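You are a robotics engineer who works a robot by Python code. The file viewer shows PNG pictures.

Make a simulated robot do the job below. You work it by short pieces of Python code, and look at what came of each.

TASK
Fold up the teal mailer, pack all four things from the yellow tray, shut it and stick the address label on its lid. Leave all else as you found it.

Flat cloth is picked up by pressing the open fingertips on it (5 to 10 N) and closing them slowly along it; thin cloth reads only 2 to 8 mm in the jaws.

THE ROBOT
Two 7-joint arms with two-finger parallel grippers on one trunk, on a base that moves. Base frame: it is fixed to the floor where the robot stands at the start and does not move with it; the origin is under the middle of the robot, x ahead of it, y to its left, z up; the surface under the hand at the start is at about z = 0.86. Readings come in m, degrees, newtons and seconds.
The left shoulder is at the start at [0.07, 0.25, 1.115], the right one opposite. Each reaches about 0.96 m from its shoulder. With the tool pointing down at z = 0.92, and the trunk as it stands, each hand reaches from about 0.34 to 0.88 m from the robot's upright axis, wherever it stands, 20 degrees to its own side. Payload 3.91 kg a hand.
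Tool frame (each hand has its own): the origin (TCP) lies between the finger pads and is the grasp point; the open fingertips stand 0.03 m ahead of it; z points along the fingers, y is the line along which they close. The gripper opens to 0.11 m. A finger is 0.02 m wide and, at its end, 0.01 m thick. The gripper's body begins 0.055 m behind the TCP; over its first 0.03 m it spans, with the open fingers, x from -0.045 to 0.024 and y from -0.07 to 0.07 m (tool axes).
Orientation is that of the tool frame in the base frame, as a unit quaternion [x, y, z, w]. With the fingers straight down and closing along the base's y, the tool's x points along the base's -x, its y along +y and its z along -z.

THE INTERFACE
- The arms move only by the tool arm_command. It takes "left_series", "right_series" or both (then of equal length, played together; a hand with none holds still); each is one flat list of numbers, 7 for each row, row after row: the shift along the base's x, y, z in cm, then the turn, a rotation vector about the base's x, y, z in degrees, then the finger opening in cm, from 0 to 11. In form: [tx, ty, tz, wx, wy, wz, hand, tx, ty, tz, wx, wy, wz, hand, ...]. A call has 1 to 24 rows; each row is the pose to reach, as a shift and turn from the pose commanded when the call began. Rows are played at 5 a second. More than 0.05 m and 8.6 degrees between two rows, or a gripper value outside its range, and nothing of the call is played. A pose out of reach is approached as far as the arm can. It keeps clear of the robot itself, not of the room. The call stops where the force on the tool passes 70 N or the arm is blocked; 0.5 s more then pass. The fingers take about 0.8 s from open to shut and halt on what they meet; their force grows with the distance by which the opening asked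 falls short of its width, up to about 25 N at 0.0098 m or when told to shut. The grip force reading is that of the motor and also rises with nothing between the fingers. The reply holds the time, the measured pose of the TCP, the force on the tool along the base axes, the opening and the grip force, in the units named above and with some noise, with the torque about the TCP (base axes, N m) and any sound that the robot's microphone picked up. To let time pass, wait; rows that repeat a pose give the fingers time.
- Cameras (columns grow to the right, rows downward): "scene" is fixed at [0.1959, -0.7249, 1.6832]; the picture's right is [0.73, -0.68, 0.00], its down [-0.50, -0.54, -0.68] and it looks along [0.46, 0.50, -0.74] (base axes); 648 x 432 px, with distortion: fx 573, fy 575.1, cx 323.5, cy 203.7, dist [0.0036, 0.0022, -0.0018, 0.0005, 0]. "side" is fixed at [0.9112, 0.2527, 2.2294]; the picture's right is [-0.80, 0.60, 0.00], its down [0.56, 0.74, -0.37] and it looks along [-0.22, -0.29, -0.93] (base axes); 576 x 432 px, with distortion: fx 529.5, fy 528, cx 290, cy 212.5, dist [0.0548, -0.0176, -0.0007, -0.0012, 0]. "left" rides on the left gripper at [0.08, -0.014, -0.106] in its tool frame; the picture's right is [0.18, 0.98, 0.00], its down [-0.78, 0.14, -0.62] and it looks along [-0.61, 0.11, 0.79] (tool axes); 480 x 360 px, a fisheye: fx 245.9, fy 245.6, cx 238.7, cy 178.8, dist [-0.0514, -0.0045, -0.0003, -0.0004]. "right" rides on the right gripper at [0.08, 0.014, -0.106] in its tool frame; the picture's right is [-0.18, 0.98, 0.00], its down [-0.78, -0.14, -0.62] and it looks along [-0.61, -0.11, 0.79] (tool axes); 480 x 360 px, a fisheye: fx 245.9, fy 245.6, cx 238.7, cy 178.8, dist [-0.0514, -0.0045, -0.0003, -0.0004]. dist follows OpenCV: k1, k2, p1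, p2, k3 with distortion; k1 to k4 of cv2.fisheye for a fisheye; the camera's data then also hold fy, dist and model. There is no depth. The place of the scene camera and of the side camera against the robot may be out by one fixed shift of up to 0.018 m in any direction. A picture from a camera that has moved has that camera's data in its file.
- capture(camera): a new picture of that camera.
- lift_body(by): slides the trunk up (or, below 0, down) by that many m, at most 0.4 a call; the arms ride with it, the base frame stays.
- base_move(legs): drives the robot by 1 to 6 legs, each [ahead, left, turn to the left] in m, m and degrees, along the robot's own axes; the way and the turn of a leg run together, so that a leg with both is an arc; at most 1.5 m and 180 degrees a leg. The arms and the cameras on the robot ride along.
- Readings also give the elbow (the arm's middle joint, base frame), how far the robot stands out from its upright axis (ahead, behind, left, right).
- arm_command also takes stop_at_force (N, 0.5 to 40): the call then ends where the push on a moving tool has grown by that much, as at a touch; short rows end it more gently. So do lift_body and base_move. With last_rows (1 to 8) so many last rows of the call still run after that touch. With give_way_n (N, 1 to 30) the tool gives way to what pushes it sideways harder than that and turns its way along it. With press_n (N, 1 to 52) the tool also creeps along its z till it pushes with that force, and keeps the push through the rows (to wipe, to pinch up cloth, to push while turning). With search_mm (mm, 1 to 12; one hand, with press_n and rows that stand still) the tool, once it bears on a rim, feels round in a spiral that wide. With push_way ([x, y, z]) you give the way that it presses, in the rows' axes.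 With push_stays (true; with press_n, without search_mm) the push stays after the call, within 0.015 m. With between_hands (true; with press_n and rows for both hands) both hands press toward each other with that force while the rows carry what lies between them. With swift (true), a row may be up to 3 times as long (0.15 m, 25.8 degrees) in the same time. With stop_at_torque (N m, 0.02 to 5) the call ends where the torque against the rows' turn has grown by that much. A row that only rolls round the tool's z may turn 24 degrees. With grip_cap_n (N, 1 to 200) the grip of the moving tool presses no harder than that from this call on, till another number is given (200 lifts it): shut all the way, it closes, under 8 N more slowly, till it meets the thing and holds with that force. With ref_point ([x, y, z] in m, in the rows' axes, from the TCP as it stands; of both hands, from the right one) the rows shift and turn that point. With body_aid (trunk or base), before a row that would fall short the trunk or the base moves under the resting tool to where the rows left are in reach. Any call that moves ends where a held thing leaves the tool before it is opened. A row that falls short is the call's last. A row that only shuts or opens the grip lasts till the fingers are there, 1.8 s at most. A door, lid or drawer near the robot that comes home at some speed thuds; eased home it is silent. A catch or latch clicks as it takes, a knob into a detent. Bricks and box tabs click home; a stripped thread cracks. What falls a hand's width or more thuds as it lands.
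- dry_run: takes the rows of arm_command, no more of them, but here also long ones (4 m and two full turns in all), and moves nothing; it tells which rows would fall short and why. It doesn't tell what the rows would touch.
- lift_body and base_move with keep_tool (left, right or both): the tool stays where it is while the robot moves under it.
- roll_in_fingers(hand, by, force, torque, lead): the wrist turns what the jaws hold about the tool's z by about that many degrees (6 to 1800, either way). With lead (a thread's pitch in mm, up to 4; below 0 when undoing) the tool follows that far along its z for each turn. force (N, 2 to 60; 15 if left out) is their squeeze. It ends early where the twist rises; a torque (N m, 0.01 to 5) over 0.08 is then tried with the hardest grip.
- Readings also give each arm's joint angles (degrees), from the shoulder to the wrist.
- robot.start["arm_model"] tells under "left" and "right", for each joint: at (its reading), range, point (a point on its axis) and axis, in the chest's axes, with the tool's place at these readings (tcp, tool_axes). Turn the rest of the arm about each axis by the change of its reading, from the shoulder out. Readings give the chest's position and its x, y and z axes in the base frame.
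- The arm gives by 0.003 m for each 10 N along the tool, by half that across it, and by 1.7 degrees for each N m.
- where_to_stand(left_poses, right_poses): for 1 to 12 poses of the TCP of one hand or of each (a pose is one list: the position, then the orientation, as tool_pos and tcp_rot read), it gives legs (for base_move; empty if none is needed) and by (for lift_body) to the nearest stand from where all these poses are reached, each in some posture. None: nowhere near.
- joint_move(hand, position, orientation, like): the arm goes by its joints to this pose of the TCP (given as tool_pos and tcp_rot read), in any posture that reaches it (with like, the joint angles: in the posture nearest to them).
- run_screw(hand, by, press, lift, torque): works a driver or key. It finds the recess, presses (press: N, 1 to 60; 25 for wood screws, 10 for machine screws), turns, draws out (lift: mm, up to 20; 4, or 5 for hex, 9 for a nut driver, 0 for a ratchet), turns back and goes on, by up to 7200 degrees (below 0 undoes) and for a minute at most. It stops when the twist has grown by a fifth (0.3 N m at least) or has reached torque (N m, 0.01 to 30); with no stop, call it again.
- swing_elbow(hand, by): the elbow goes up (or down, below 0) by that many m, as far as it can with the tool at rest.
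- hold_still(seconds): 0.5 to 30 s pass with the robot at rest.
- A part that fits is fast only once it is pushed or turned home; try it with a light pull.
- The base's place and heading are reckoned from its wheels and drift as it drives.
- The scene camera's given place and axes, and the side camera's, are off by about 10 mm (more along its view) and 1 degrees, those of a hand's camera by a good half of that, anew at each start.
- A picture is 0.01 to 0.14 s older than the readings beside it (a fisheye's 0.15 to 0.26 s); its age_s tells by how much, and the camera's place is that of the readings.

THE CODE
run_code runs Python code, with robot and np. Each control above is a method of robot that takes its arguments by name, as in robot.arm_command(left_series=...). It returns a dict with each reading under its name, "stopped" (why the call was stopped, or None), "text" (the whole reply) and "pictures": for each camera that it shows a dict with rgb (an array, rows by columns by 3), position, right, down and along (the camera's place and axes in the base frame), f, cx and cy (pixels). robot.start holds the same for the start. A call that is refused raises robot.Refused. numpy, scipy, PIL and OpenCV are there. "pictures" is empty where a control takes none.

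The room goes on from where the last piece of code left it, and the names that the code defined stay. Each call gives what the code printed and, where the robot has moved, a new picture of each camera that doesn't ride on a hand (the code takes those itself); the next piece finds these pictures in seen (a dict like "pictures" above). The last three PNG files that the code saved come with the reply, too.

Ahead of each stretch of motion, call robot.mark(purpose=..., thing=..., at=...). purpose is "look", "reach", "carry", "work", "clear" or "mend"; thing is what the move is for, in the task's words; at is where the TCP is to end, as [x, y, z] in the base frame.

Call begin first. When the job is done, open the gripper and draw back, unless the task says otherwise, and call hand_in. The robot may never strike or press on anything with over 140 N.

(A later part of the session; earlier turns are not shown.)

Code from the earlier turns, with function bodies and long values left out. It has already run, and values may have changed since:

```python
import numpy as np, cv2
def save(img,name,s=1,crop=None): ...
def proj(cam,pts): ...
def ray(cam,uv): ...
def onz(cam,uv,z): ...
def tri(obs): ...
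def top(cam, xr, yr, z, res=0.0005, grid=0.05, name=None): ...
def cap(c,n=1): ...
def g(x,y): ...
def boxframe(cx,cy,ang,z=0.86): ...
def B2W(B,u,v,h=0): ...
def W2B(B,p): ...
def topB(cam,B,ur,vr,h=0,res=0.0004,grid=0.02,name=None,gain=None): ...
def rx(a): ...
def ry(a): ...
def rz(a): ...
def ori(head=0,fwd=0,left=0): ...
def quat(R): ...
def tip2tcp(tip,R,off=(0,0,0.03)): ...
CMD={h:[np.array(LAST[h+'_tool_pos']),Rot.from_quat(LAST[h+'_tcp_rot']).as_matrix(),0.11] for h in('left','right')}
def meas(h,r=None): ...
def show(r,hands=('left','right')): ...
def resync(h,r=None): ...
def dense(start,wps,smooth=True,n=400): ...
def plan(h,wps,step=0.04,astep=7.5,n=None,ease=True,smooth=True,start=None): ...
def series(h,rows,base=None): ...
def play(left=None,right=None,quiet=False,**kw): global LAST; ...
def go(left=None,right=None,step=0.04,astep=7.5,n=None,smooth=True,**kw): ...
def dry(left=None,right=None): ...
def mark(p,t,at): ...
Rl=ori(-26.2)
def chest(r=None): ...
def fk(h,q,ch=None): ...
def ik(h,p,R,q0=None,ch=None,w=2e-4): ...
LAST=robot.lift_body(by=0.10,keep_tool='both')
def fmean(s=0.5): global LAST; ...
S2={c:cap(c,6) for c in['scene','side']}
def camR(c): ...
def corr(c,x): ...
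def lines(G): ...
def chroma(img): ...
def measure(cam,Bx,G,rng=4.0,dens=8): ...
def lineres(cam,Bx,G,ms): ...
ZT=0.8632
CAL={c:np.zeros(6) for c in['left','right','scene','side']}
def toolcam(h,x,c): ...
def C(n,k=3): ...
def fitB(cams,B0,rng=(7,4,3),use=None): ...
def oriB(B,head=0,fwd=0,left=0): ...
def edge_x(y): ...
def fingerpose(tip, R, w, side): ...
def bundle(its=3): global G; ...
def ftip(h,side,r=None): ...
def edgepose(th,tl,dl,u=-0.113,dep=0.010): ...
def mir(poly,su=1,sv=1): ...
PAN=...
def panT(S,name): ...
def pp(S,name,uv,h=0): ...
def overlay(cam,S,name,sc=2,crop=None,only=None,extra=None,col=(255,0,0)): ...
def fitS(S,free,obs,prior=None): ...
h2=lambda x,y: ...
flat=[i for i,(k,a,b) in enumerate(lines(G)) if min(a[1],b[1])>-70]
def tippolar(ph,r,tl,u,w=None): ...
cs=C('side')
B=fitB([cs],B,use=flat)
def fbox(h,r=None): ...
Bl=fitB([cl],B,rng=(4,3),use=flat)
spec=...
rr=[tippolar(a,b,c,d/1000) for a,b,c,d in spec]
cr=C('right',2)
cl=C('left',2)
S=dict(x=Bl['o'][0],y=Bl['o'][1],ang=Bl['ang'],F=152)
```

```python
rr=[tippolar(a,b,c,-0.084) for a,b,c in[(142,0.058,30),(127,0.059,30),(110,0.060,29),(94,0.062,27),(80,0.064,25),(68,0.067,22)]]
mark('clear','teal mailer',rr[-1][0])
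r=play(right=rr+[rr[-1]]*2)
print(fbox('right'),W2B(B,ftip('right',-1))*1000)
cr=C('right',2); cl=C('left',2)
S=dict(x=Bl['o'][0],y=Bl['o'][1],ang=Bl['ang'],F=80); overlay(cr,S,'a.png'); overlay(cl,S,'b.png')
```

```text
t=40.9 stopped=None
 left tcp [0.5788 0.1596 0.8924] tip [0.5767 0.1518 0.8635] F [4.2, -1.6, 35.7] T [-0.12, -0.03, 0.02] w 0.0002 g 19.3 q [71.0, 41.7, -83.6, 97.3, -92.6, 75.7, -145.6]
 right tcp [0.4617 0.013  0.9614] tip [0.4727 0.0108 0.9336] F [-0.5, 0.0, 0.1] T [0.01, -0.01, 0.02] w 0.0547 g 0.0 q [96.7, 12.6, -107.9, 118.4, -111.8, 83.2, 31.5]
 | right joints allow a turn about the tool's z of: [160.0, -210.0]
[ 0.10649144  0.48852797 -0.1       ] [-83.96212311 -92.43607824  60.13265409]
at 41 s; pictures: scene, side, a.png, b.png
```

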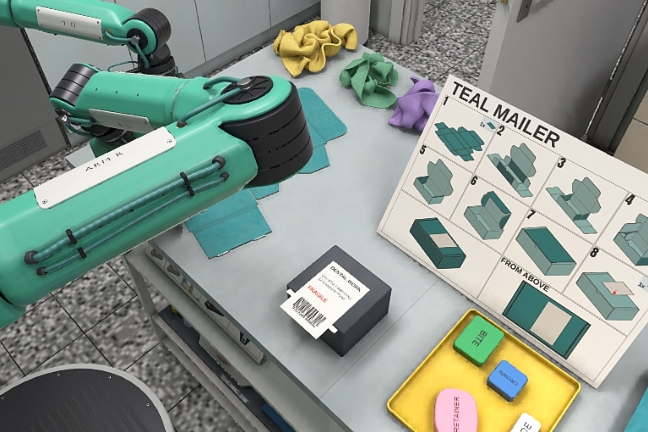

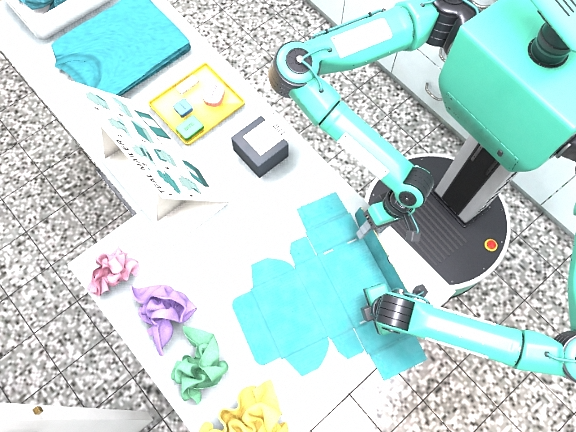

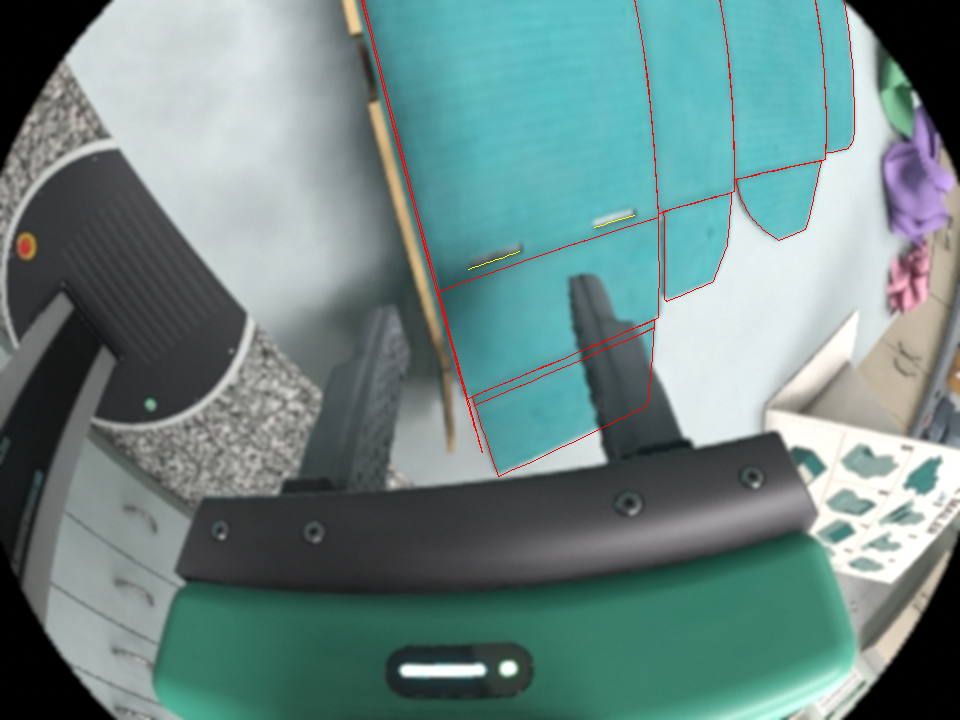

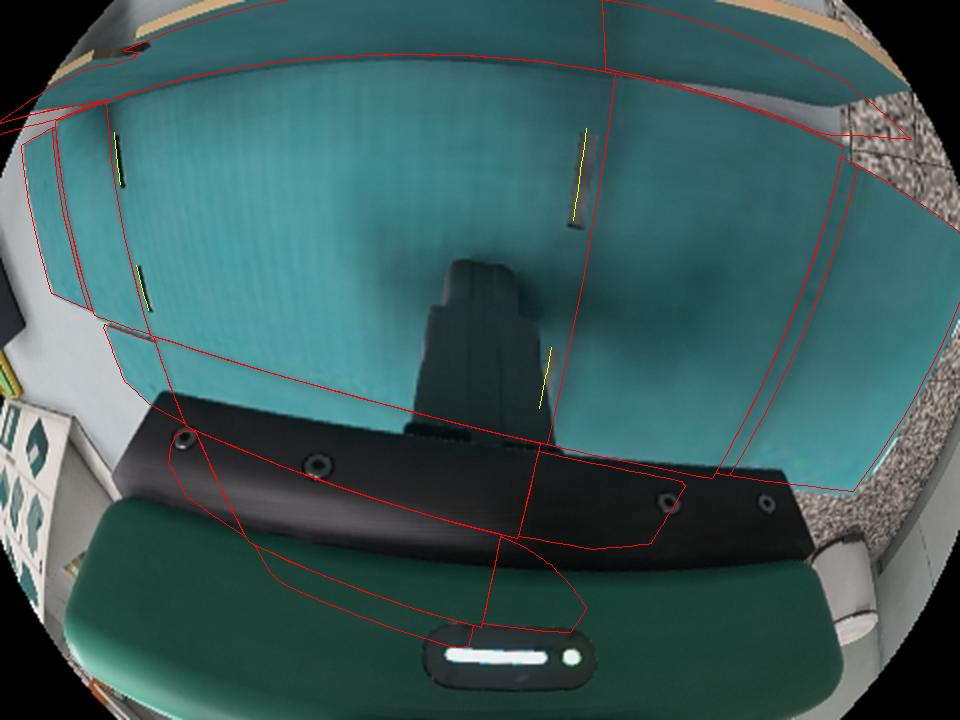

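```python
def boxpts(x,y,z,d=6):
    ax=[np.linspace(a,b,max(2,int(abs(b-a)/d)+1)) for a,b in(x,y,z)]
    X,Y,Z=np.meshgrid(*ax,indexing='ij'); m=np.zeros(X.shape,bool)
    m[0]=m[-1]=True; m[:,0]=m[:,-1]=True; m[:,:,0]=m[:,:,-1]=True
    return np.c_[X[m],Y[m],Z[m]]
def handparts(h,w):
    w=w*500; sy=-14 if h=='left' else 14; D={}
    for s,n in((1,'+'),(-1,'-')):
        D['tip'+n]=[((-10,10),(s*w,s*(w+10)),(8,30))]
        D['fin'+n]=[((-10,10),(s*w,s*(w+17)),(-38,8)),((-13,13),(s*w,s*(w+22)),(-55,-38))]
    D['body']=[((-24,24),(-70,70),(-105,-55)),((-45,-24),(-18,18),(-110,-62))]
    D['cam']=[((72,104),(sy-17,sy+17),(-132,-100)),((35,75),(sy-7,sy+7),(-145,-125))]
    D['wrist']=[((-35,35),(-35,35),(-150,-105)),((-48,48),(-48,48),(-235,-150))]
    return D
from functools import lru_cache
@lru_cache(None)
def handpts_(h,w): return {k:np.vstack([boxpts(*b,d=5 if k[:3] in('tip','fin') else 9) for b in v])/1000 for k,v in handparts(h,w).items()}
def handpts(h,pose):
    p,R,w=pose; return {k:v@R.T+p for k,v in handpts_(h,round(w,3)).items()}
def handsegs(h,pose):
    p,R,w=pose; out=[]
    for k,v in handparts(h,w).items():
        for x,y,z in v:
            c=np.array([[a,b,d] for a in x for b in y for d in z])/1000@R.T+p
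            out+=[(c[i],c[j]) for i in range(8) for j in range(i) if bin(i^j).count('1')==1]
    return out
def polydist(P,poly):
    poly=np.asarray(poly,float); a=poly; b=np.roll(poly,-1,0); d=b-a
    t=np.clip(((P[:,None,:]-a)*d).sum(-1)/(d*d).sum(-1),0,1); dist=np.linalg.norm(P[:,None,:]-(a+t[...,None]*d),axis=-1).min(1)
    cr=((a[:,1]>P[:,None,1])!=(b[:,1]>P[:,None,1]))&(P[:,None,0]<a[:,0]+(P[:,None,1]-a[:,1])*d[:,0]/np.where(d[:,1]==0,1e-9,d[:,1]))
    return np.where(cr.sum(1)%2==1,0,dist)
def pandist(S,n,W):
    T=panT(S,n); q=(W-T[:3,3])@T[:3,:3]*1000
    return np.hypot(polydist(q[:,[1,0]],PAN[n][3]),np.maximum(np.abs(q[:,2]+1.1)-1.1,0))
def ontable(W): return (W[:,0]>edge_x(W[:,1])-0.002)&(W[:,1]<0.253+0.065*(W[:,0]-0.374))
from scipy.spatial import cKDTree
def clear(h,pose,S,skip=(),other=None,lim=12):
    out=[]; H=handpts(h,pose)
    for k,W in H.items():
        for n in PAN:
            if (k,n) in skip or (k[:3],n) in skip or n in skip: continue
            d=pandist(S,n,W).min()
            if d<lim: out.append('%s/%s %.0f'%(k,n,d))
        m=ontable(W)
        if m.any() and (W[m,2].min()-0.861)*1000<lim and (k[:3],'table') not in skip: out.append('%s/table %.0f'%(k,(W[m,2].min()-0.861)*1000))
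    if other is not None:
        O=np.vstack(list(handpts('right' if h=='left' else 'left',other).values())); d=cKDTree(O).query(np.vstack(list(H.values())))[0].min()*1000
        if d<30: out.append('hands %.0f'%d)
    return out
def cur(h): p,R=meas(h); return (p,R,LAST[h+'_width'])
cs=C('side',3); csn=C('scene',3)
ex=handsegs('left',cur('left'))+handsegs('right',cur('right'))
overlay(cs,None,'a.png',6,(330,160,470,350),extra=ex)
overlay(corr(S2['scene'],CAL['scene']),None,'b.png',6,(120,20,260,170),extra=handsegs('left',(np.array([0.6149,0.1446,0.8938]),Rl,0.1)))
S=dict(x=B['o'][0],y=B['o'][1],ang=B['ang'],F=77,eFL=-8,eFR=-8)
cl=C('left',3); Bl=fitB([cl],B,rng=(4,3),use=flat)
S2_=fitS(dict(S,x=Bl['o'][0],y=Bl['o'][1],ang=Bl['ang']),['F','eFL'],[(cl,'eFL',(166.6,-116),h2(911,92)),(cl,'F',(10,-134.2),h2(137,36)),(cl,'F',(-10,-134.2),h2(94,56))])
overlay(cl,S2_,'c.png')
```

```text
fit [  0.5563   0.0796 -12.1371] [20] 0.55
{'F': 76.5, 'eFL': -8.3} res [1.8 0.1 3.4 0.2 1.7 0.3]
at 41 s; pictures: a.png, b.png, c.png
```

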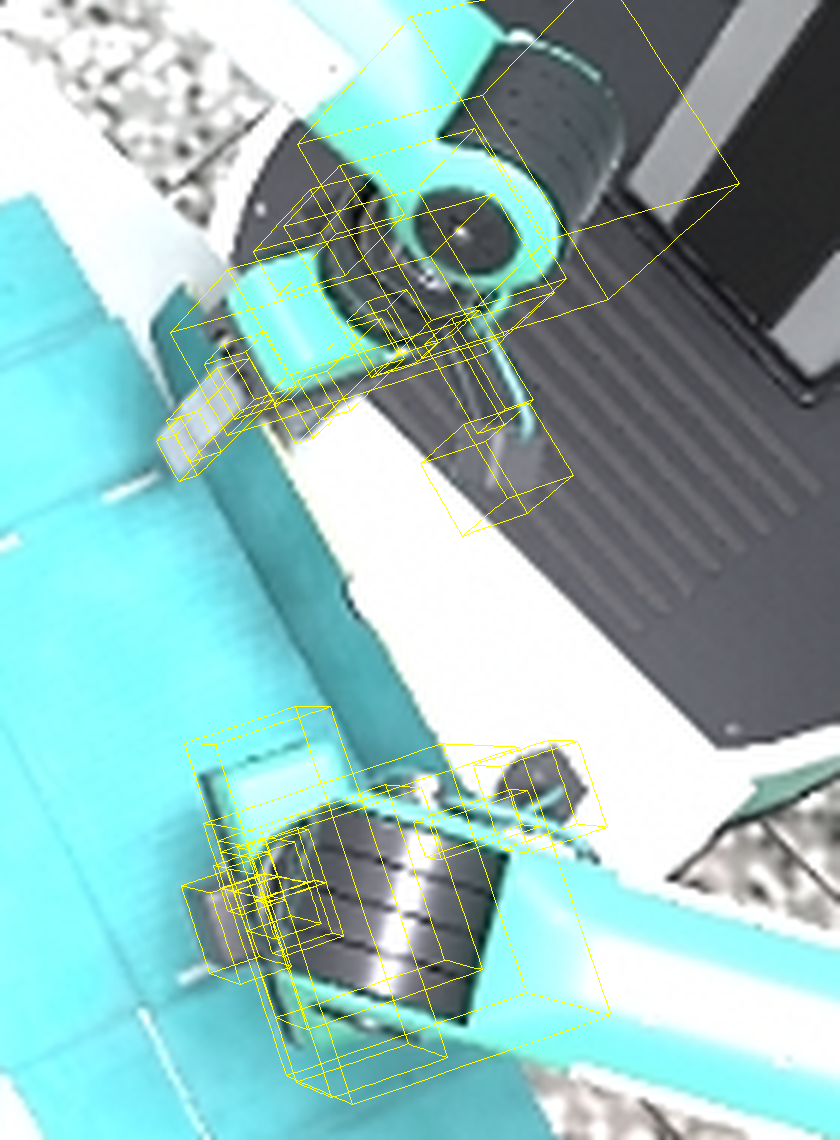

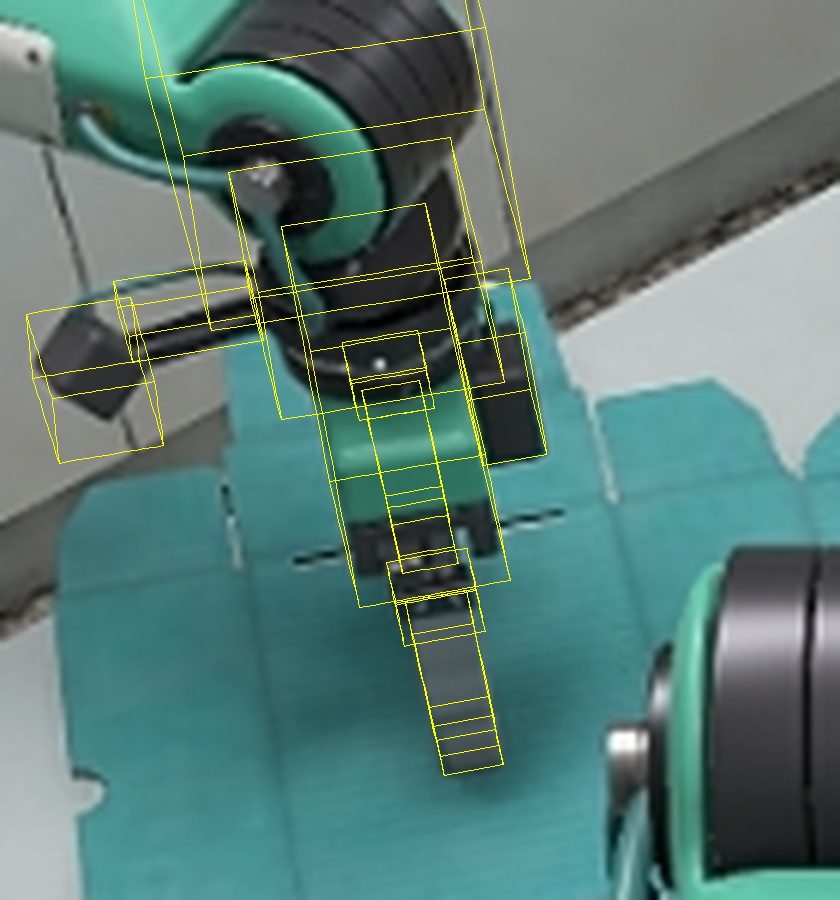

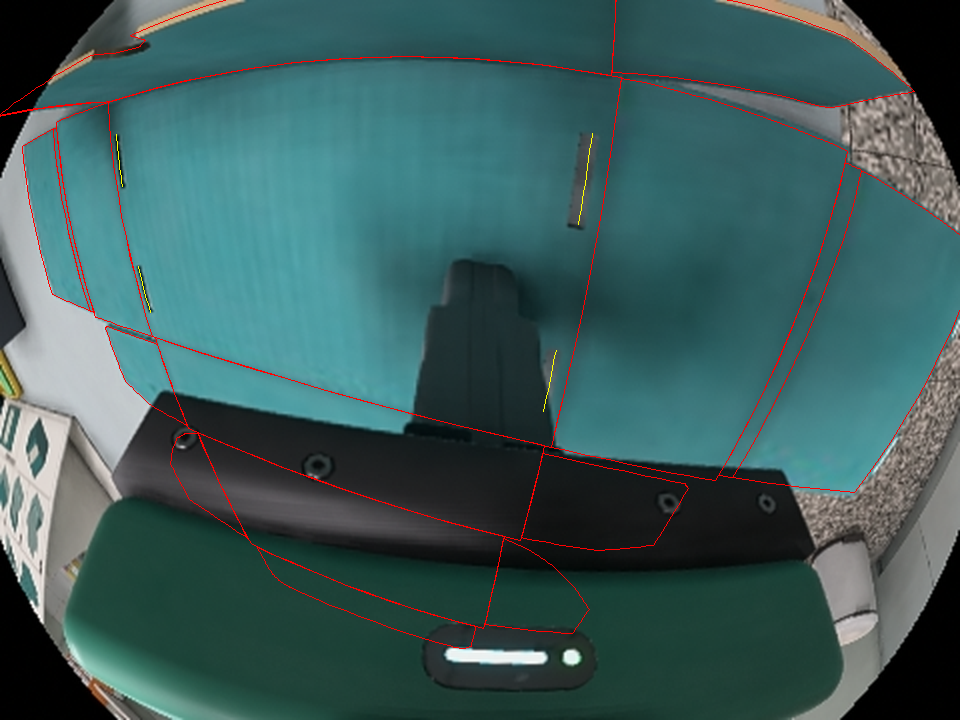

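```python
resync('right')
Rp=oriB(B,-90,13.5,0)
tipc=pp(S,'F',(-84,-66.1-40),h=-1.1)[0]
pin=(tip2tcp(tipc,Rp),Rp)
rr=plan('right',[(pin[0]+Rp[:,2]*-0.008,oriB(B,-90,15,0),0.03),(pin[0],Rp,0.018)],step=0.012)+[(pin[0],Rp,0.0)]
for q in rr[:-1]: print(clear('right',q,S,lim=3))
B2=boxframe(0.525,0.130,8,ZT); S2=dict(S,x=0.525,y=0.130,ang=8)
def carry(pose,Ba,Bb):
    return (B2W(Bb,*W2B(Ba,pose[0])),rz(Bb['ang']-Ba['ang'])@pose[1],pose[2])
def lerpB(Ba,Bb,sx,sy,sa): return boxframe(Ba['o'][0]+(Bb['o'][0]-Ba['o'][0])*sx,Ba['o'][1]+(Bb['o'][1]-Ba['o'][1])*sy,Ba['ang']+(Bb['ang']-Ba['ang'])*sa,ZT)
dragw=[carry((pin[0],Rp,0.0),B,lerpB(B,B2,*k)) for k in[(0.5,0.15,0.1),(0.9,0.5,0.45),(1,1,1)]]
for k in[(0,0,0),(0.5,0.15,0.1),(0.9,0.5,0.45),(1,1,1)]: print(B2W(lerpB(B,B2,*k),[0.09,0.155],[0.32,0.236]).round(3).tolist())
RL=oriB(B2,90,0,-85)
print(RL.round(2))
for nm,tip in[('wing0',B2W(B2,0.128,0.222,-0.02)),('45',B2W(B2,0.128,0.066+0.156*0.707+.01,0.10)),('90',B2W(B2,0.128,0.078,0.156)),('148',B2W(B2,0.128,0.066-0.13,0.095))]:
    q,e,ae,pts=ik('left',tip2tcp(tip,RL),RL); print(nm,q.round(0),round(e,4),round(ae,1),'elbow',pts[3].round(2))
```

```text
[]
[]
[]
[]
[[0.888, 0.098, 0.863], [0.82, 0.18, 0.863]]
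[[0.871, 0.118, 0.863], [0.8, 0.197, 0.863]]
[[0.853, 0.176, 0.863], [0.772, 0.246, 0.863]]
[[0.829, 0.264, 0.863], [0.737, 0.316, 0.863]]
[[ 0.01 -0.99  0.14]
 [-0.09 -0.14 -0.99]
 [ 1.   -0.   -0.09]]
wing0 [  53.   28.  -47.   24.  -40.   91. -111.] 0.0 0.0 elbow [0.36 0.43 1.  ]
45 [ 53.  48. -58.  61. -25.  73. -98.] 0.0 0.0 elbow [0.3  0.54 1.05]
90 [  55.   67.  -69.   92.  -13.   58. -100.] 0.0 0.0 elbow [0.21 0.61 1.12]
148 [  50.   80.  -84.  111.   -1.   49. -122.] 0.0 0.0 elbow [0.14 0.64 1.15]
at 41 s; pictures: none, as the robot has not moved
```

```python
mark('reach','teal mailer',pin[0])
r=play(right=rr)
```

```text
t=42.5 stopped=None
 left tcp [0.5787 0.1596 0.8924] tip [0.5766 0.1518 0.8635] F [4.4, -2.3, 35.2] T [-0.09, -0.01, 0.03] w 0.0002 g 19.1 q [71.0, 41.7, -83.6, 97.2, -92.7, 75.7, -145.6]
 right tcp [0.4569 0.0132 0.9307] tip [0.4635 0.0115 0.9015] F [-1.8, -1.4, 0.1] T [-0.05, 0.13, -0.06] w 0.0028 g 25.1 q [92.7, 13.9, -107.4, 114.7, -106.9, 79.8, 26.2]
 | right joints allow a turn about the tool's z of: [160.0, -200.0]
at 43 s; pictures: scene, side
```

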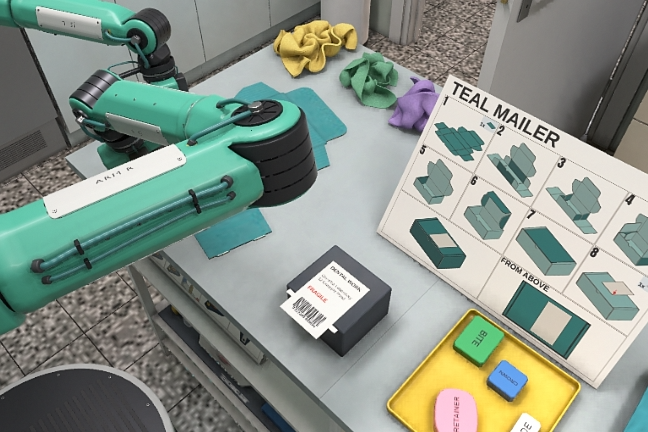

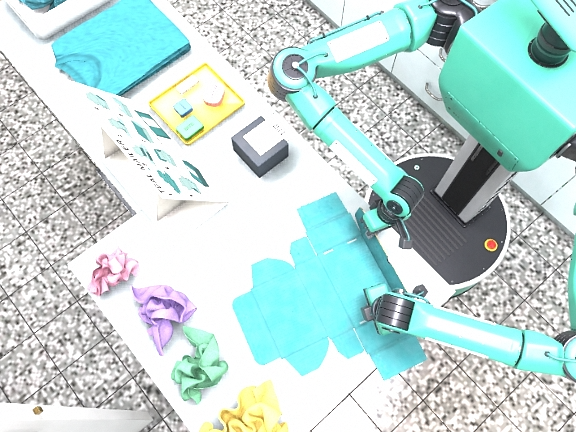

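```python
lp,lR=meas('left'); CMD['left']=[lp-np.array([0,0,0.012]),lR,0.0]
def tp(B,u,v,h,R,w=0.0): return (tip2tcp(B2W(B,u/1000,v/1000,h/1000),R),R,w)
Lw=[(lp+[0.003,0.003,0.035],lR,0.0),tp(B2,135,110,80,oriB(B2,20,0,-38)),tp(B2,190,200,55,oriB(B2,65,0,-68)),tp(B2,188,222,-18,RL)]
rl=plan('left',Lw,step=0.035)
print(len(rl))
rr2=[tuple(CMD['right'])]*3+plan('right',dragw,n=len(rl)-8)
rr2+= [rr2[-1]]*(len(rl)-len(rr2))
for i,(a,b) in enumerate(zip(rl,rr2)):
    Rb=b[1]@Rp.T; ang=B['ang']+np.degrees(np.arctan2(Rb[1,0],Rb[0,0])); o=b[0]-Rb@(pin[0]-B['o'])
    c=clear('left',a,dict(S,x=o[0],y=o[1],ang=ang),other=b)
    if c: print(i,c)
d=dry(left=rl,right=rr2)
```

```text
21
0 ['tip+/base 2', 'tip+/table 4', 'tip-/base 5', 'tip-/table 7']
left hand would fall short: row 21 (row 21: the arm is stretched; short by 0.009 m and 3.0 degrees; the last pose is in reach with the trunk moved by -0.05 m; with body_aid the robot looks for a place from which the rows are in reach)
at 43 s; pictures: scene, side
```

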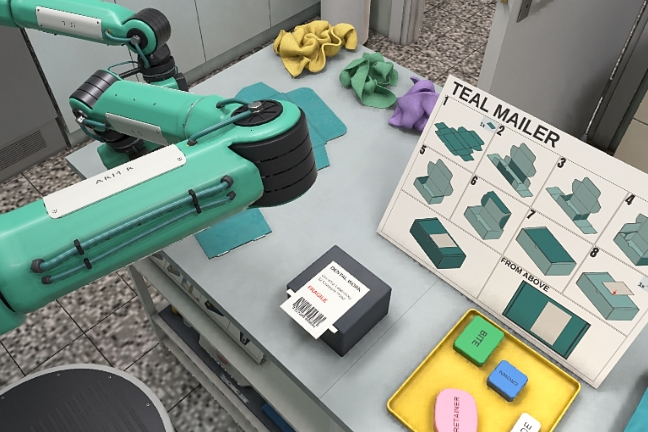

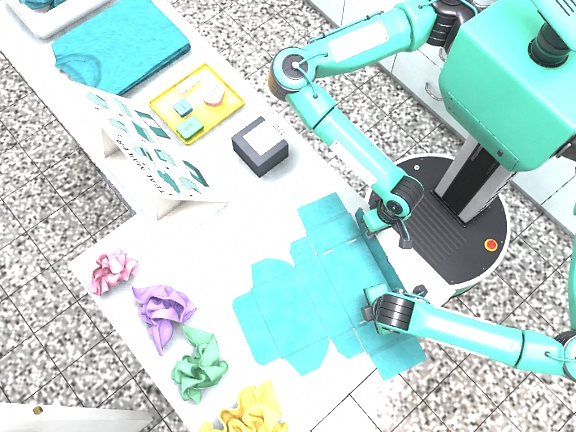

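```python
B2=boxframe(0.505,0.130,8,ZT); S2=dict(S,x=0.505,y=0.130,ang=8)
dragw=[carry((pin[0],Rp,0.0),B,lerpB(B,B2,*k)) for k in[(0.45,0.15,0.1),(0.85,0.5,0.45),(1,1,1)]]
RL=rz(6)@oriB(B2,90,0,-85)
Lw=[(lp+[0.003,0.003,0.035],lR,0.0),tp(B2,135,120,80,oriB(B2,20,0,-38)),tp(B2,185,200,55,oriB(B2,65,0,-68)),tp(B2,180,222,-16,RL)]
rl=plan('left',Lw,step=0.035)
rr2=[tuple(CMD['right'])]*3+plan('right',dragw,n=len(rl)-8)
rr2+= [rr2[-1]]*(len(rl)-len(rr2))
d=dry(left=rl,right=rr2)
if 'every row' in d['text']:
    mark('carry','teal mailer',rr2[-1][0])
    r=play(left=rl,right=rr2)
    cs=C('side'); csn=C('scene'); cl=C('left'); cr=C('right')
    B=fitB([cs,csn],B2,use=flat)
    S.update(x=B['o'][0],y=B['o'][1],ang=B['ang'])
    overlay(cl,S,'a.png'); overlay(cs,S,'b.png',4,(220,180,480,410)); overlay(cr,S,'c.png')
```

```text
every row is in reach
!! off left [-0.0018  0.0013 -0.0078] 1.4
!! off right [ 0.0017 -0.0034  0.0009] 0.6
t=48.1 stopped=None
 left tcp [0.6908 0.3694 0.842 ] tip [0.6979 0.3403 0.8401] F [-0.1, -0.6, -1.1] T [-0.03, -0.02, 0.01] w 0.0002 g 18.9 q [48.7, 41.7, -62.3, 40.0, -18.3, 80.9, -113.5]
 right tcp [0.436  0.0318 0.932 ] tip [0.4429 0.0325 0.9028] F [0.1, -1.0, -0.2] T [-0.03, -0.02, -0.03] w 0.0028 g 24.4 q [93.9, 12.3, -108.6, 118.0, -108.8, 75.4, 11.5]
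 | left joints allow a turn about the tool's z of: [60.0, -300.0]
 | right joints allow a turn about the tool's z of: [180.0, -190.0]
fit [0.5049 0.1292 8.2555] [74, 9] 0.37
at 48 s; pictures: scene, side, a.png, b.png, c.png
```

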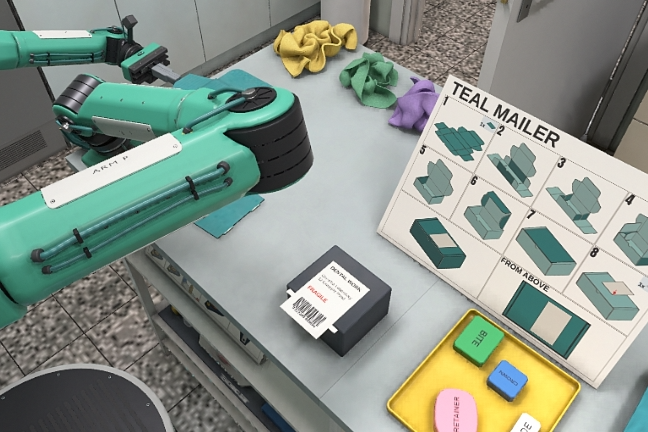

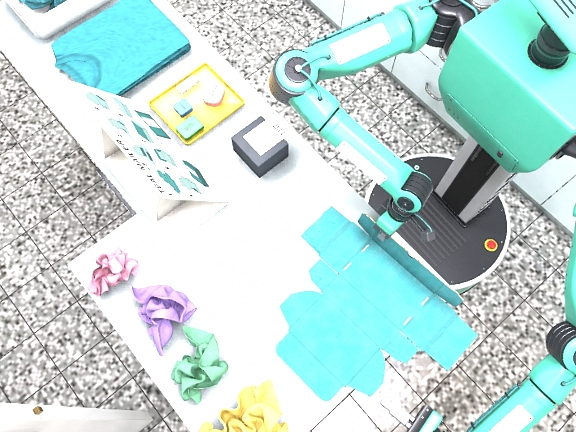

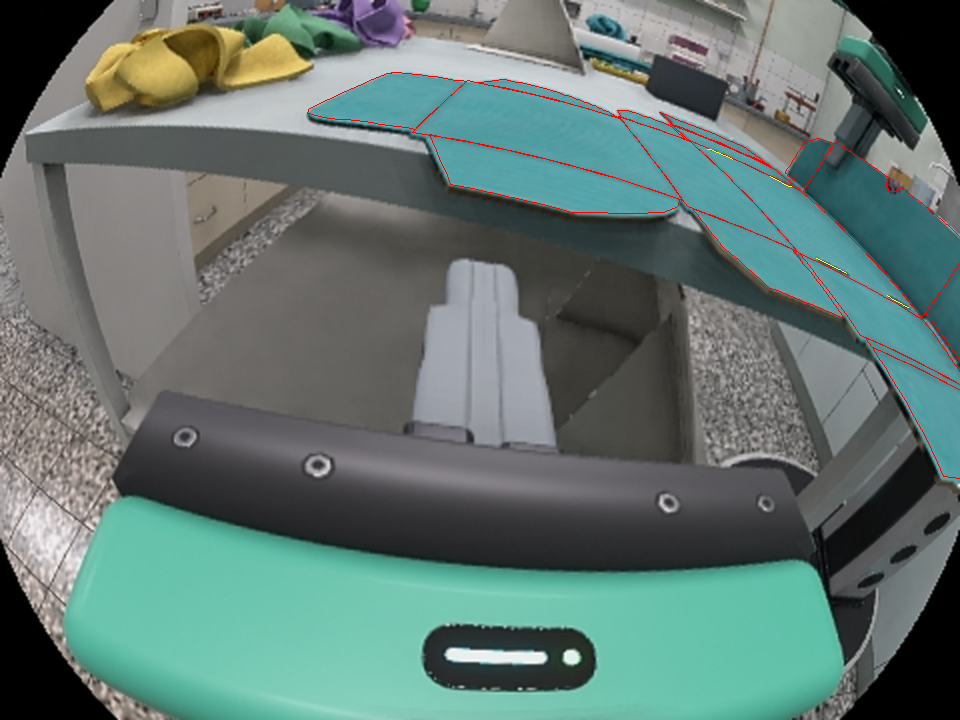

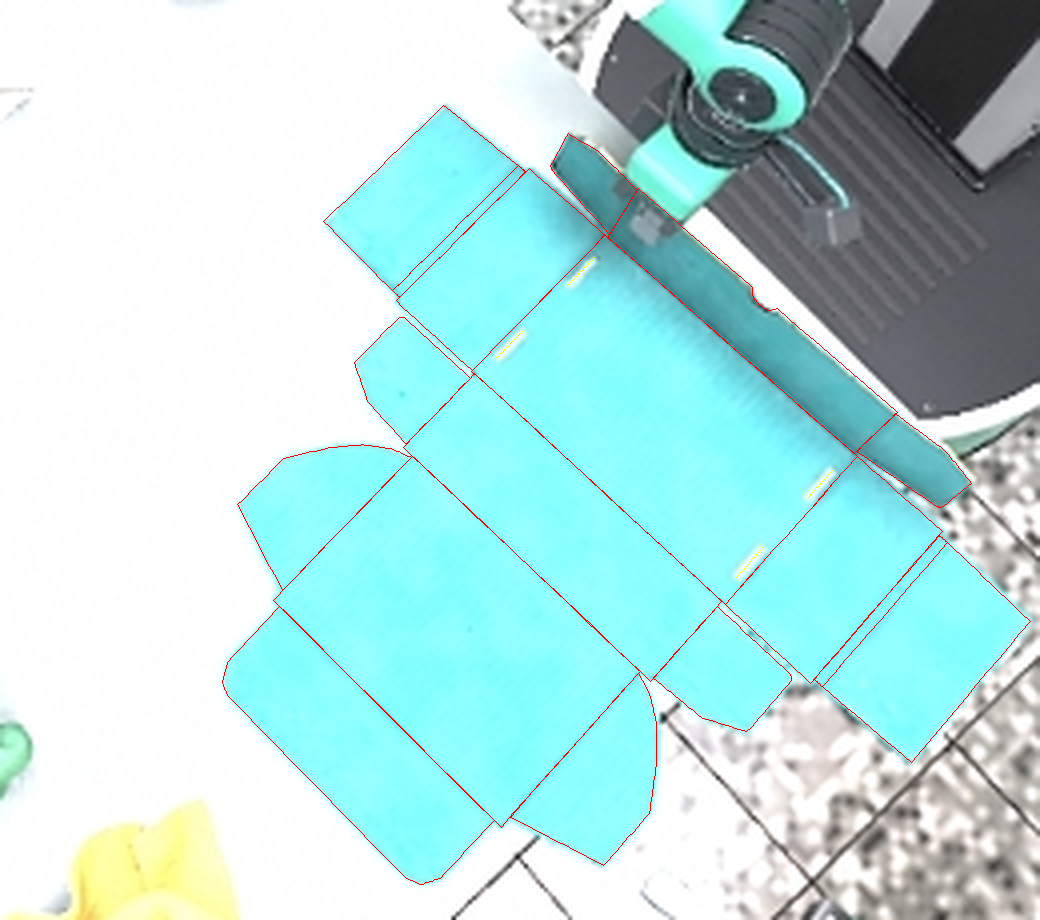

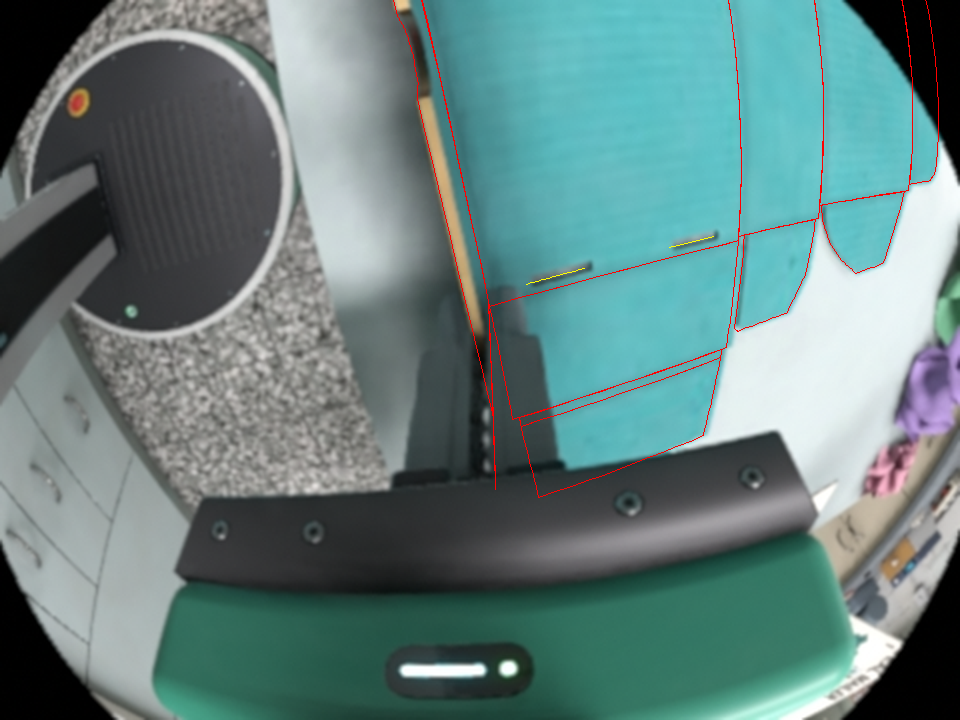

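```python
resync('left'); resync('right')
Rh1=oriB(B,-90,0,25); wh=0.05
hold1=tp(B,-45,-8,9,Rh1,wh)
p,R,_=CMD['right']
Rw=[(p-R[:,2]*0.004,R,0.016),(p-R[:,2]*0.036,R,0.03),tp(B,-70,-38,78,oriB(B,-90,6,12),0.035),tp(B,-52,-10,45,oriB(B,-90,0,22),wh),hold1]
rr=plan('right',Rw,step=0.022)
rr=[(p,R,0.016)]+rr
for i,q in enumerate(rr):
    c=clear('right',q,S,lim=5)
    if c: print(i,c)
def lback(ph,r=156,u=120,yaw=None,tl=None):
    yaw=np.interp(ph,[0,60,90,150],[6,0,-6,-3]) if yaw is None else yaw
    tl=np.interp(ph,[0,60,100,150],[86,86,82,74]) if tl is None else tl
    t=np.radians(ph)
    return tp(B,u,66.1+r*np.cos(t),r*np.sin(t),rz(yaw)@oriB(B,90,0,-tl))
rl=plan('left',[lback(-7.3)],n=len(rr))
print(clear('left',rl[-1],S))
for ph,K,ld in[(20,18,10),(50,49,10),(85,84,10)]:
    s=dict(S,K=K,lid=ld); print(ph,clear('left',lback(ph),s,other=hold1),clear('right',hold1,s,skip=('base',('tip','table')),lim=25))
d=dry(left=rl,right=rr)
```

```text
10 ['tip+/base 5', 'tip-/base 5']
['tip+/wL 6', 'fin+/wL 5', 'tip-/wL 6', 'fin-/wL 5']
20 ['tip+/wL 0', 'fin+/wL 0', 'tip-/wL 0', 'fin-/wL 0'] ['tip-/F 24', 'fin-/F 21', 'body/F 10', 'body/eFR 12']
50 ['tip+/wL 0', 'fin+/wL 0', 'tip-/wL 4', 'fin-/wL 4'] ['tip-/F 24', 'fin-/F 21', 'body/F 10', 'body/eFR 12']
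85 ['tip+/wL 0', 'fin+/wL 1', 'tip-/wL 10', 'fin-/wL 12'] ['tip-/F 24', 'fin-/F 21', 'body/F 10', 'body/K 14', 'body/lid 6', 'body/eFR 12', 'body/eKR 15', 'body/wR 7', 'wrist/lid 24', 'wrist/tuck 22']
every row is in reach
at 48 s; pictures: scene, side
```

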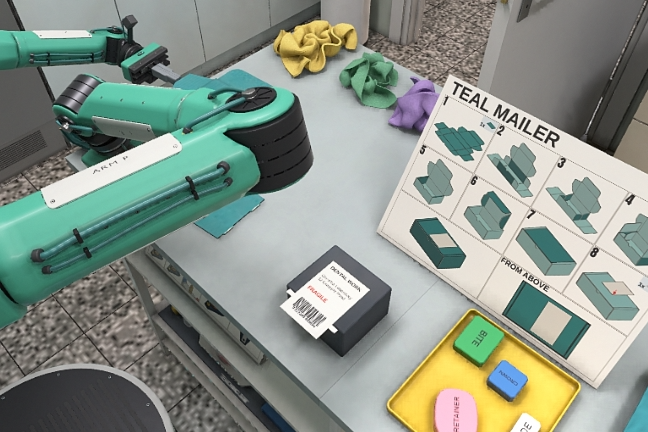

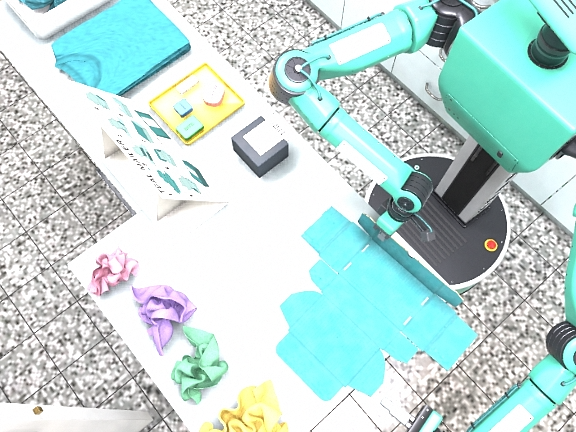

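```python
mark('reach','teal mailer',hold1[0])
r=play(left=rl,right=rr,quiet=True)
def press(h,N,dz=0.005,n=5):
    resync(h); p,R,w=CMD[h]
    r=play(**{h:[(p-[0,0,dz*0.6],R,w)]+[(p-[0,0,dz],R,w)]*(n-1)},press_n=N,push_way=[0,0,-1],push_stays=True)
    CMD[h][0]=CMD[h][0]-np.array([0,0,N/3000.]); return r
mark('work','teal mailer',hold1[0]-[0,0,0.005])
r=press('right',24)
cs=C('side'); cl=C('left'); B=fitB([cs],B,use=flat); S.update(x=B['o'][0],y=B['o'][1],ang=B['ang'])
overlay(cl,S,'a.png')
```

```text
!! off right [-0.003   0.002  -0.0013] 0.3
t=52.1 stopped=None
 left tcp [0.6983 0.31   0.8463] tip [0.7056 0.281  0.8441] F [-0.1, -0.7, 1.8] T [-0.03, 0.03, -0.02] w 0.0002 g 19.7 q [47.9, 40.8, -62.8, 48.0, -18.9, 71.6, -112.0]
 right tcp [0.5036 0.0723 0.8936] tip [0.5018 0.0851 0.8665] F [0.1, -1.9, 24.1] T [0.03, 0.11, 0.02] w 0.0494 g 0.0 q [79.4, 19.6, -99.3, 100.1, -94.3, 54.8, -18.9]
 | right joints allow a turn about the tool's z of: [190.0, -150.0]
fit [0.5053 0.1296 8.2637] [67] 0.32
at 52 s; pictures: scene, side, a.png
```

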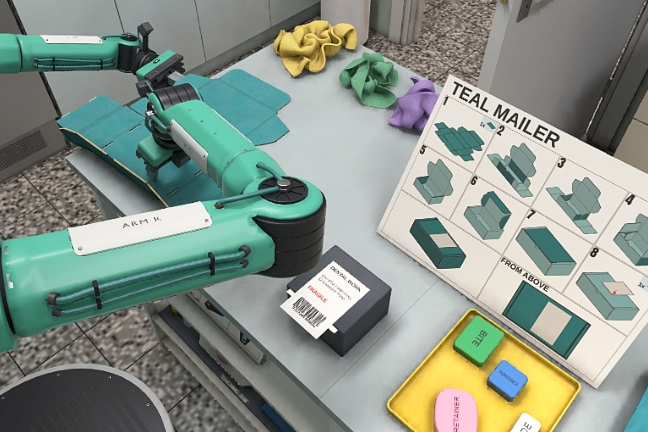

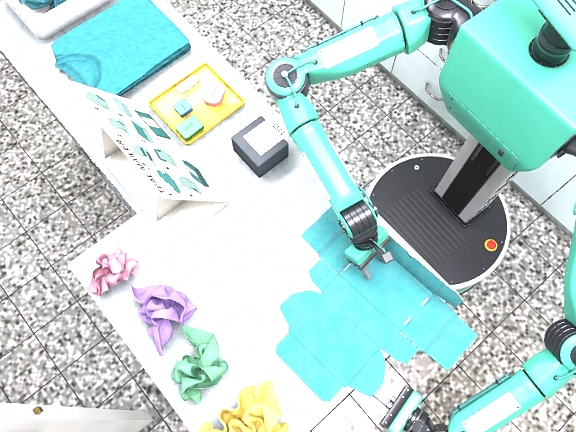

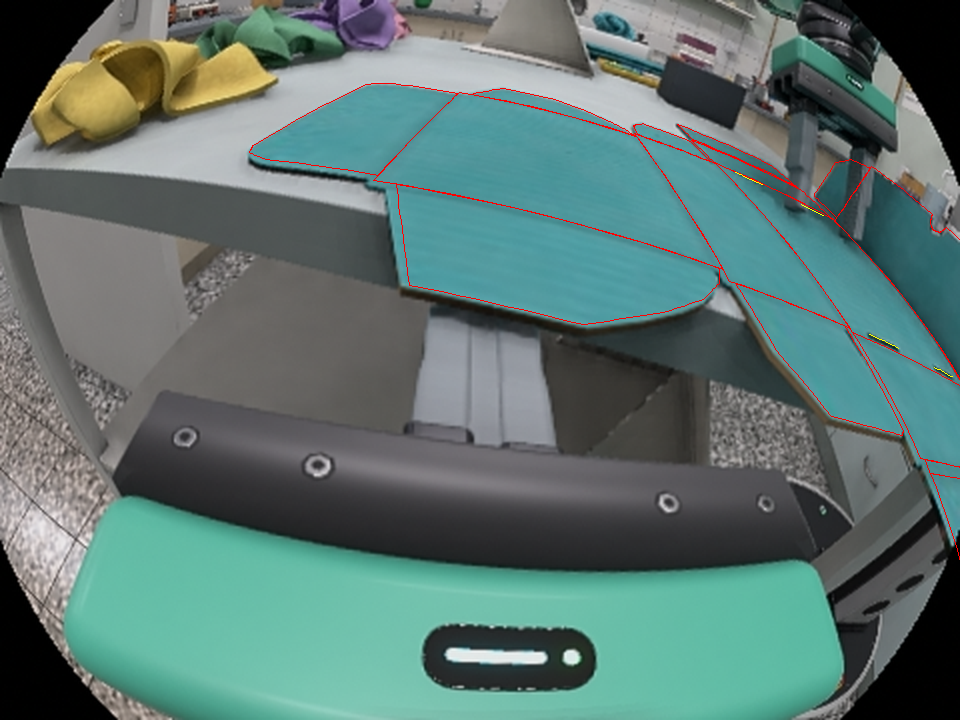

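```python
resync('left')
rl=[lback(ph,u=u) for ph,u in[(-4,120),(0,120),(5,117),(11,112),(18,108),(26,108),(35,108)]]
mark('work','teal mailer',rl[-1][0])
r=play(left=rl)
cs=C('side'); cl=C('left'); csn=C('scene')
s=dict(S,K=37,lid=5); overlay(cl,s,'a.png'); overlay(csn,s,'b.png',4,(50,0,330,250))
```

```text
t=53.9 stopped=None
 left tcp [0.6756 0.2922 0.9547] tip [0.6815 0.2629 0.9526] F [0.3, 0.0, -1.8] T [0.04, 0.0, -0.01] w 0.0002 g 18.7 q [50.6, 50.8, -61.3, 69.1, -20.2, 64.3, -101.2]
 right tcp [0.5036 0.0724 0.8936] tip [0.5018 0.0851 0.8665] F [0.2, -2.0, 23.5] T [0.03, 0.05, -0.06] w 0.0494 g 0.2 q [79.4, 19.6, -99.4, 100.1, -94.4, 54.9, -18.8]
 | left joints allow a turn about the tool's z of: [80.0, -310.0]
at 54 s; pictures: scene, side, a.png, b.png
```

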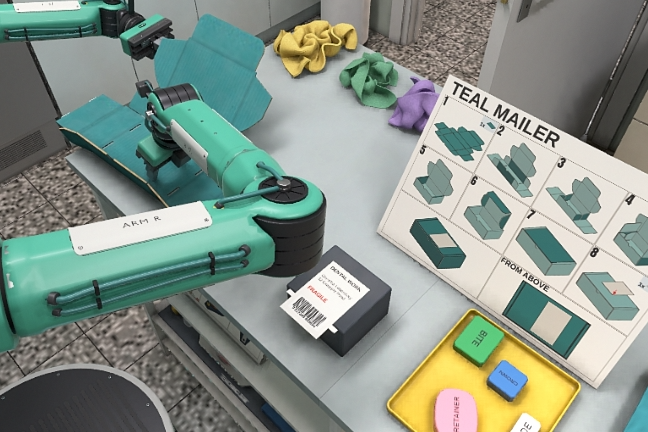

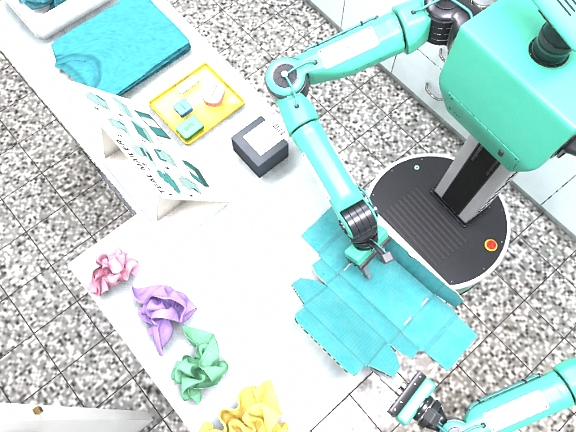

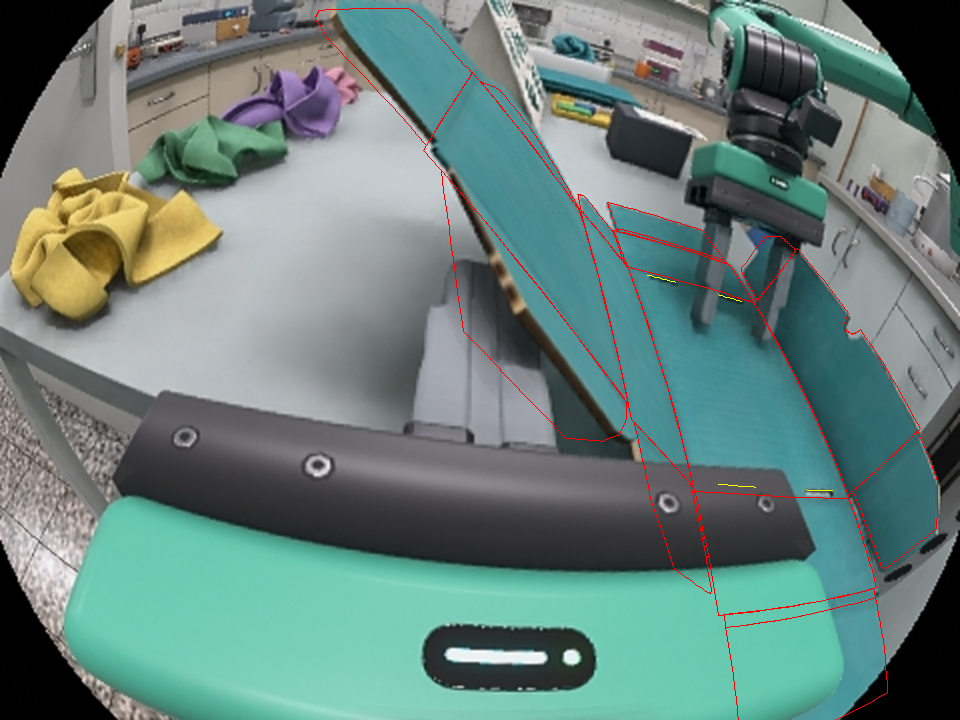

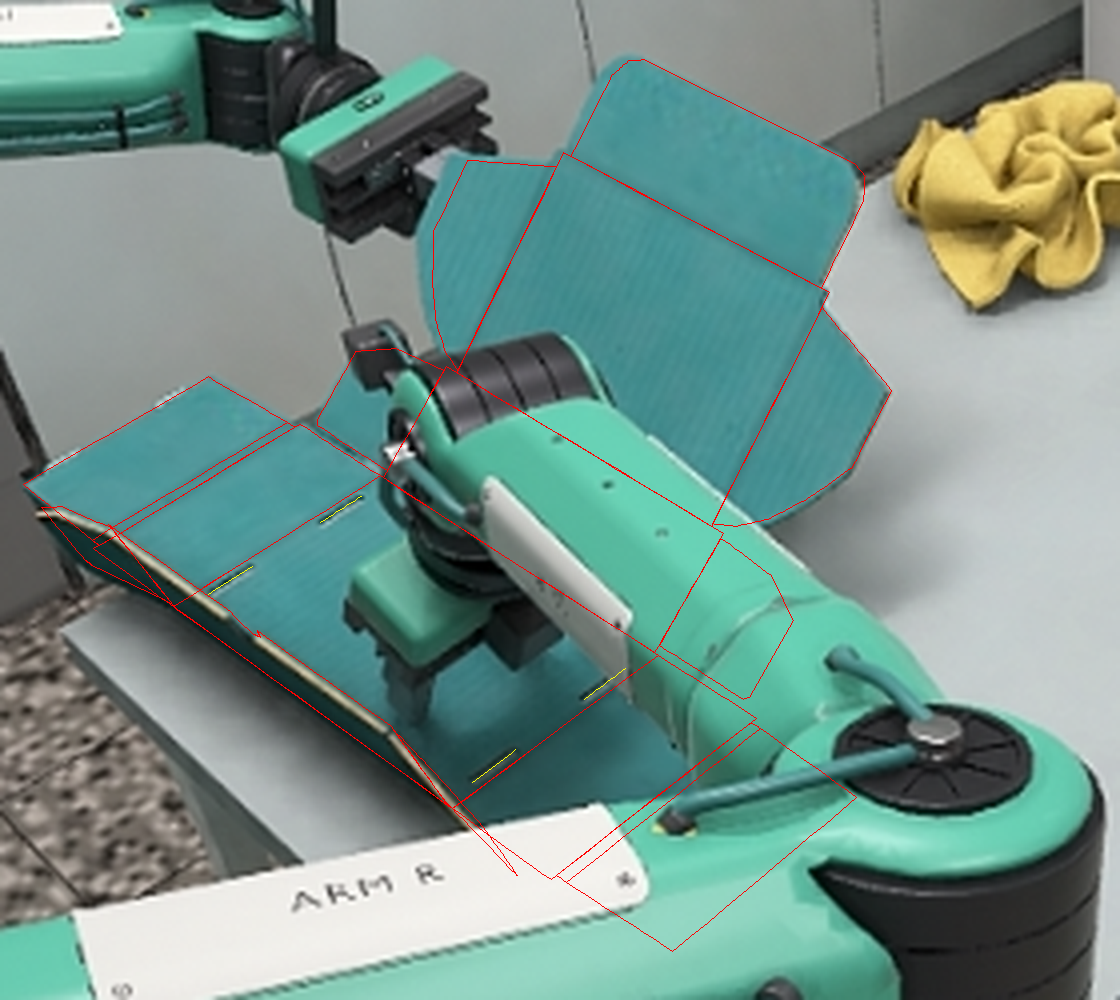

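```python
rl=[lback(ph,u=108) for ph in(44,55,66,76,82,84)]+[lback(ph,u=108) for ph in(76,62,48,38,34)]
mark('work','teal mailer',rl[5][0])
r=play(left=rl)
cs=C('side'); cl=C('left'); csn=C('scene')
s=dict(S,K=39,lid=1); overlay(cl,s,'a.png')
Rh2=oriB(B,-90,0,30); wh2=0.082
hold2=tp(B,-200,0,10,Rh2,wh2)
p,R,_=CMD['right']
Rw=[tp(B,-52,-8,20,Rh1,wh),tp(B,-130,-4,26,oriB(B,-90,0,28),0.07),tp(B,-195,0,18,Rh2,wh2),hold2]
rr=plan('right',Rw,step=0.035)
for i,q in enumerate(rr):
    c=clear('right',q,dict(S,K=45),lim=8)
    if c: print(i,c)
for ph in(60,90,110,130,145):
    s=dict(S,K=ph+4,lid=4); print(ph,clear('left',lback(ph,u=108),s,skip=('wL',),lim=20),clear('right',hold2,s,skip=('iR','oR','sR',('tip','table')),lim=25))
d=dry(right=rr)
d=dry(left=[lback(ph,u=108) for ph in(50,70,90,110,130,145)])
```

```text
t=57.3 stopped=None
 left tcp [0.6791 0.2929 0.9533] tip [0.6847 0.2635 0.9512] F [0.6, 0.0, 0.5] T [0.01, 0.0, 0.01] w 0.0002 g 19.6 q [51.1, 50.4, -61.8, 68.2, -20.0, 64.9, -101.3]
 right tcp [0.5036 0.0724 0.8936] tip [0.5018 0.0851 0.8665] F [-0.2, -1.6, 23.1] T [0.03, 0.04, -0.01] w 0.0494 g 0.1 q [79.6, 19.6, -99.3, 100.2, -94.2, 55.0, -18.8]
 | left joints allow a turn about the tool's z of: [80.0, -310.0]
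0 ['tip+/base 6', 'tip-/base 6']
6 ['tip+/iR 5', 'tip+/table 7', 'tip-/iR 5', 'tip-/table 7']
60 ['tip+/lid 11', 'tip-/lid 15'] []
90 ['tip+/lid 13', 'tip-/lid 18'] []
110 ['tip+/lid 14', 'tip-/lid 17'] []
130 ['tip+/lid 14', 'tip-/lid 16'] ['tip+/eKR 25']
145 ['tip+/F 18', 'tip+/lid 15', 'tip+/eFL 19', 'tip-/lid 15'] ['tip+/eKR 25']
every row is in reach
every row is in reach
at 57 s; pictures: scene, side, a.png
```

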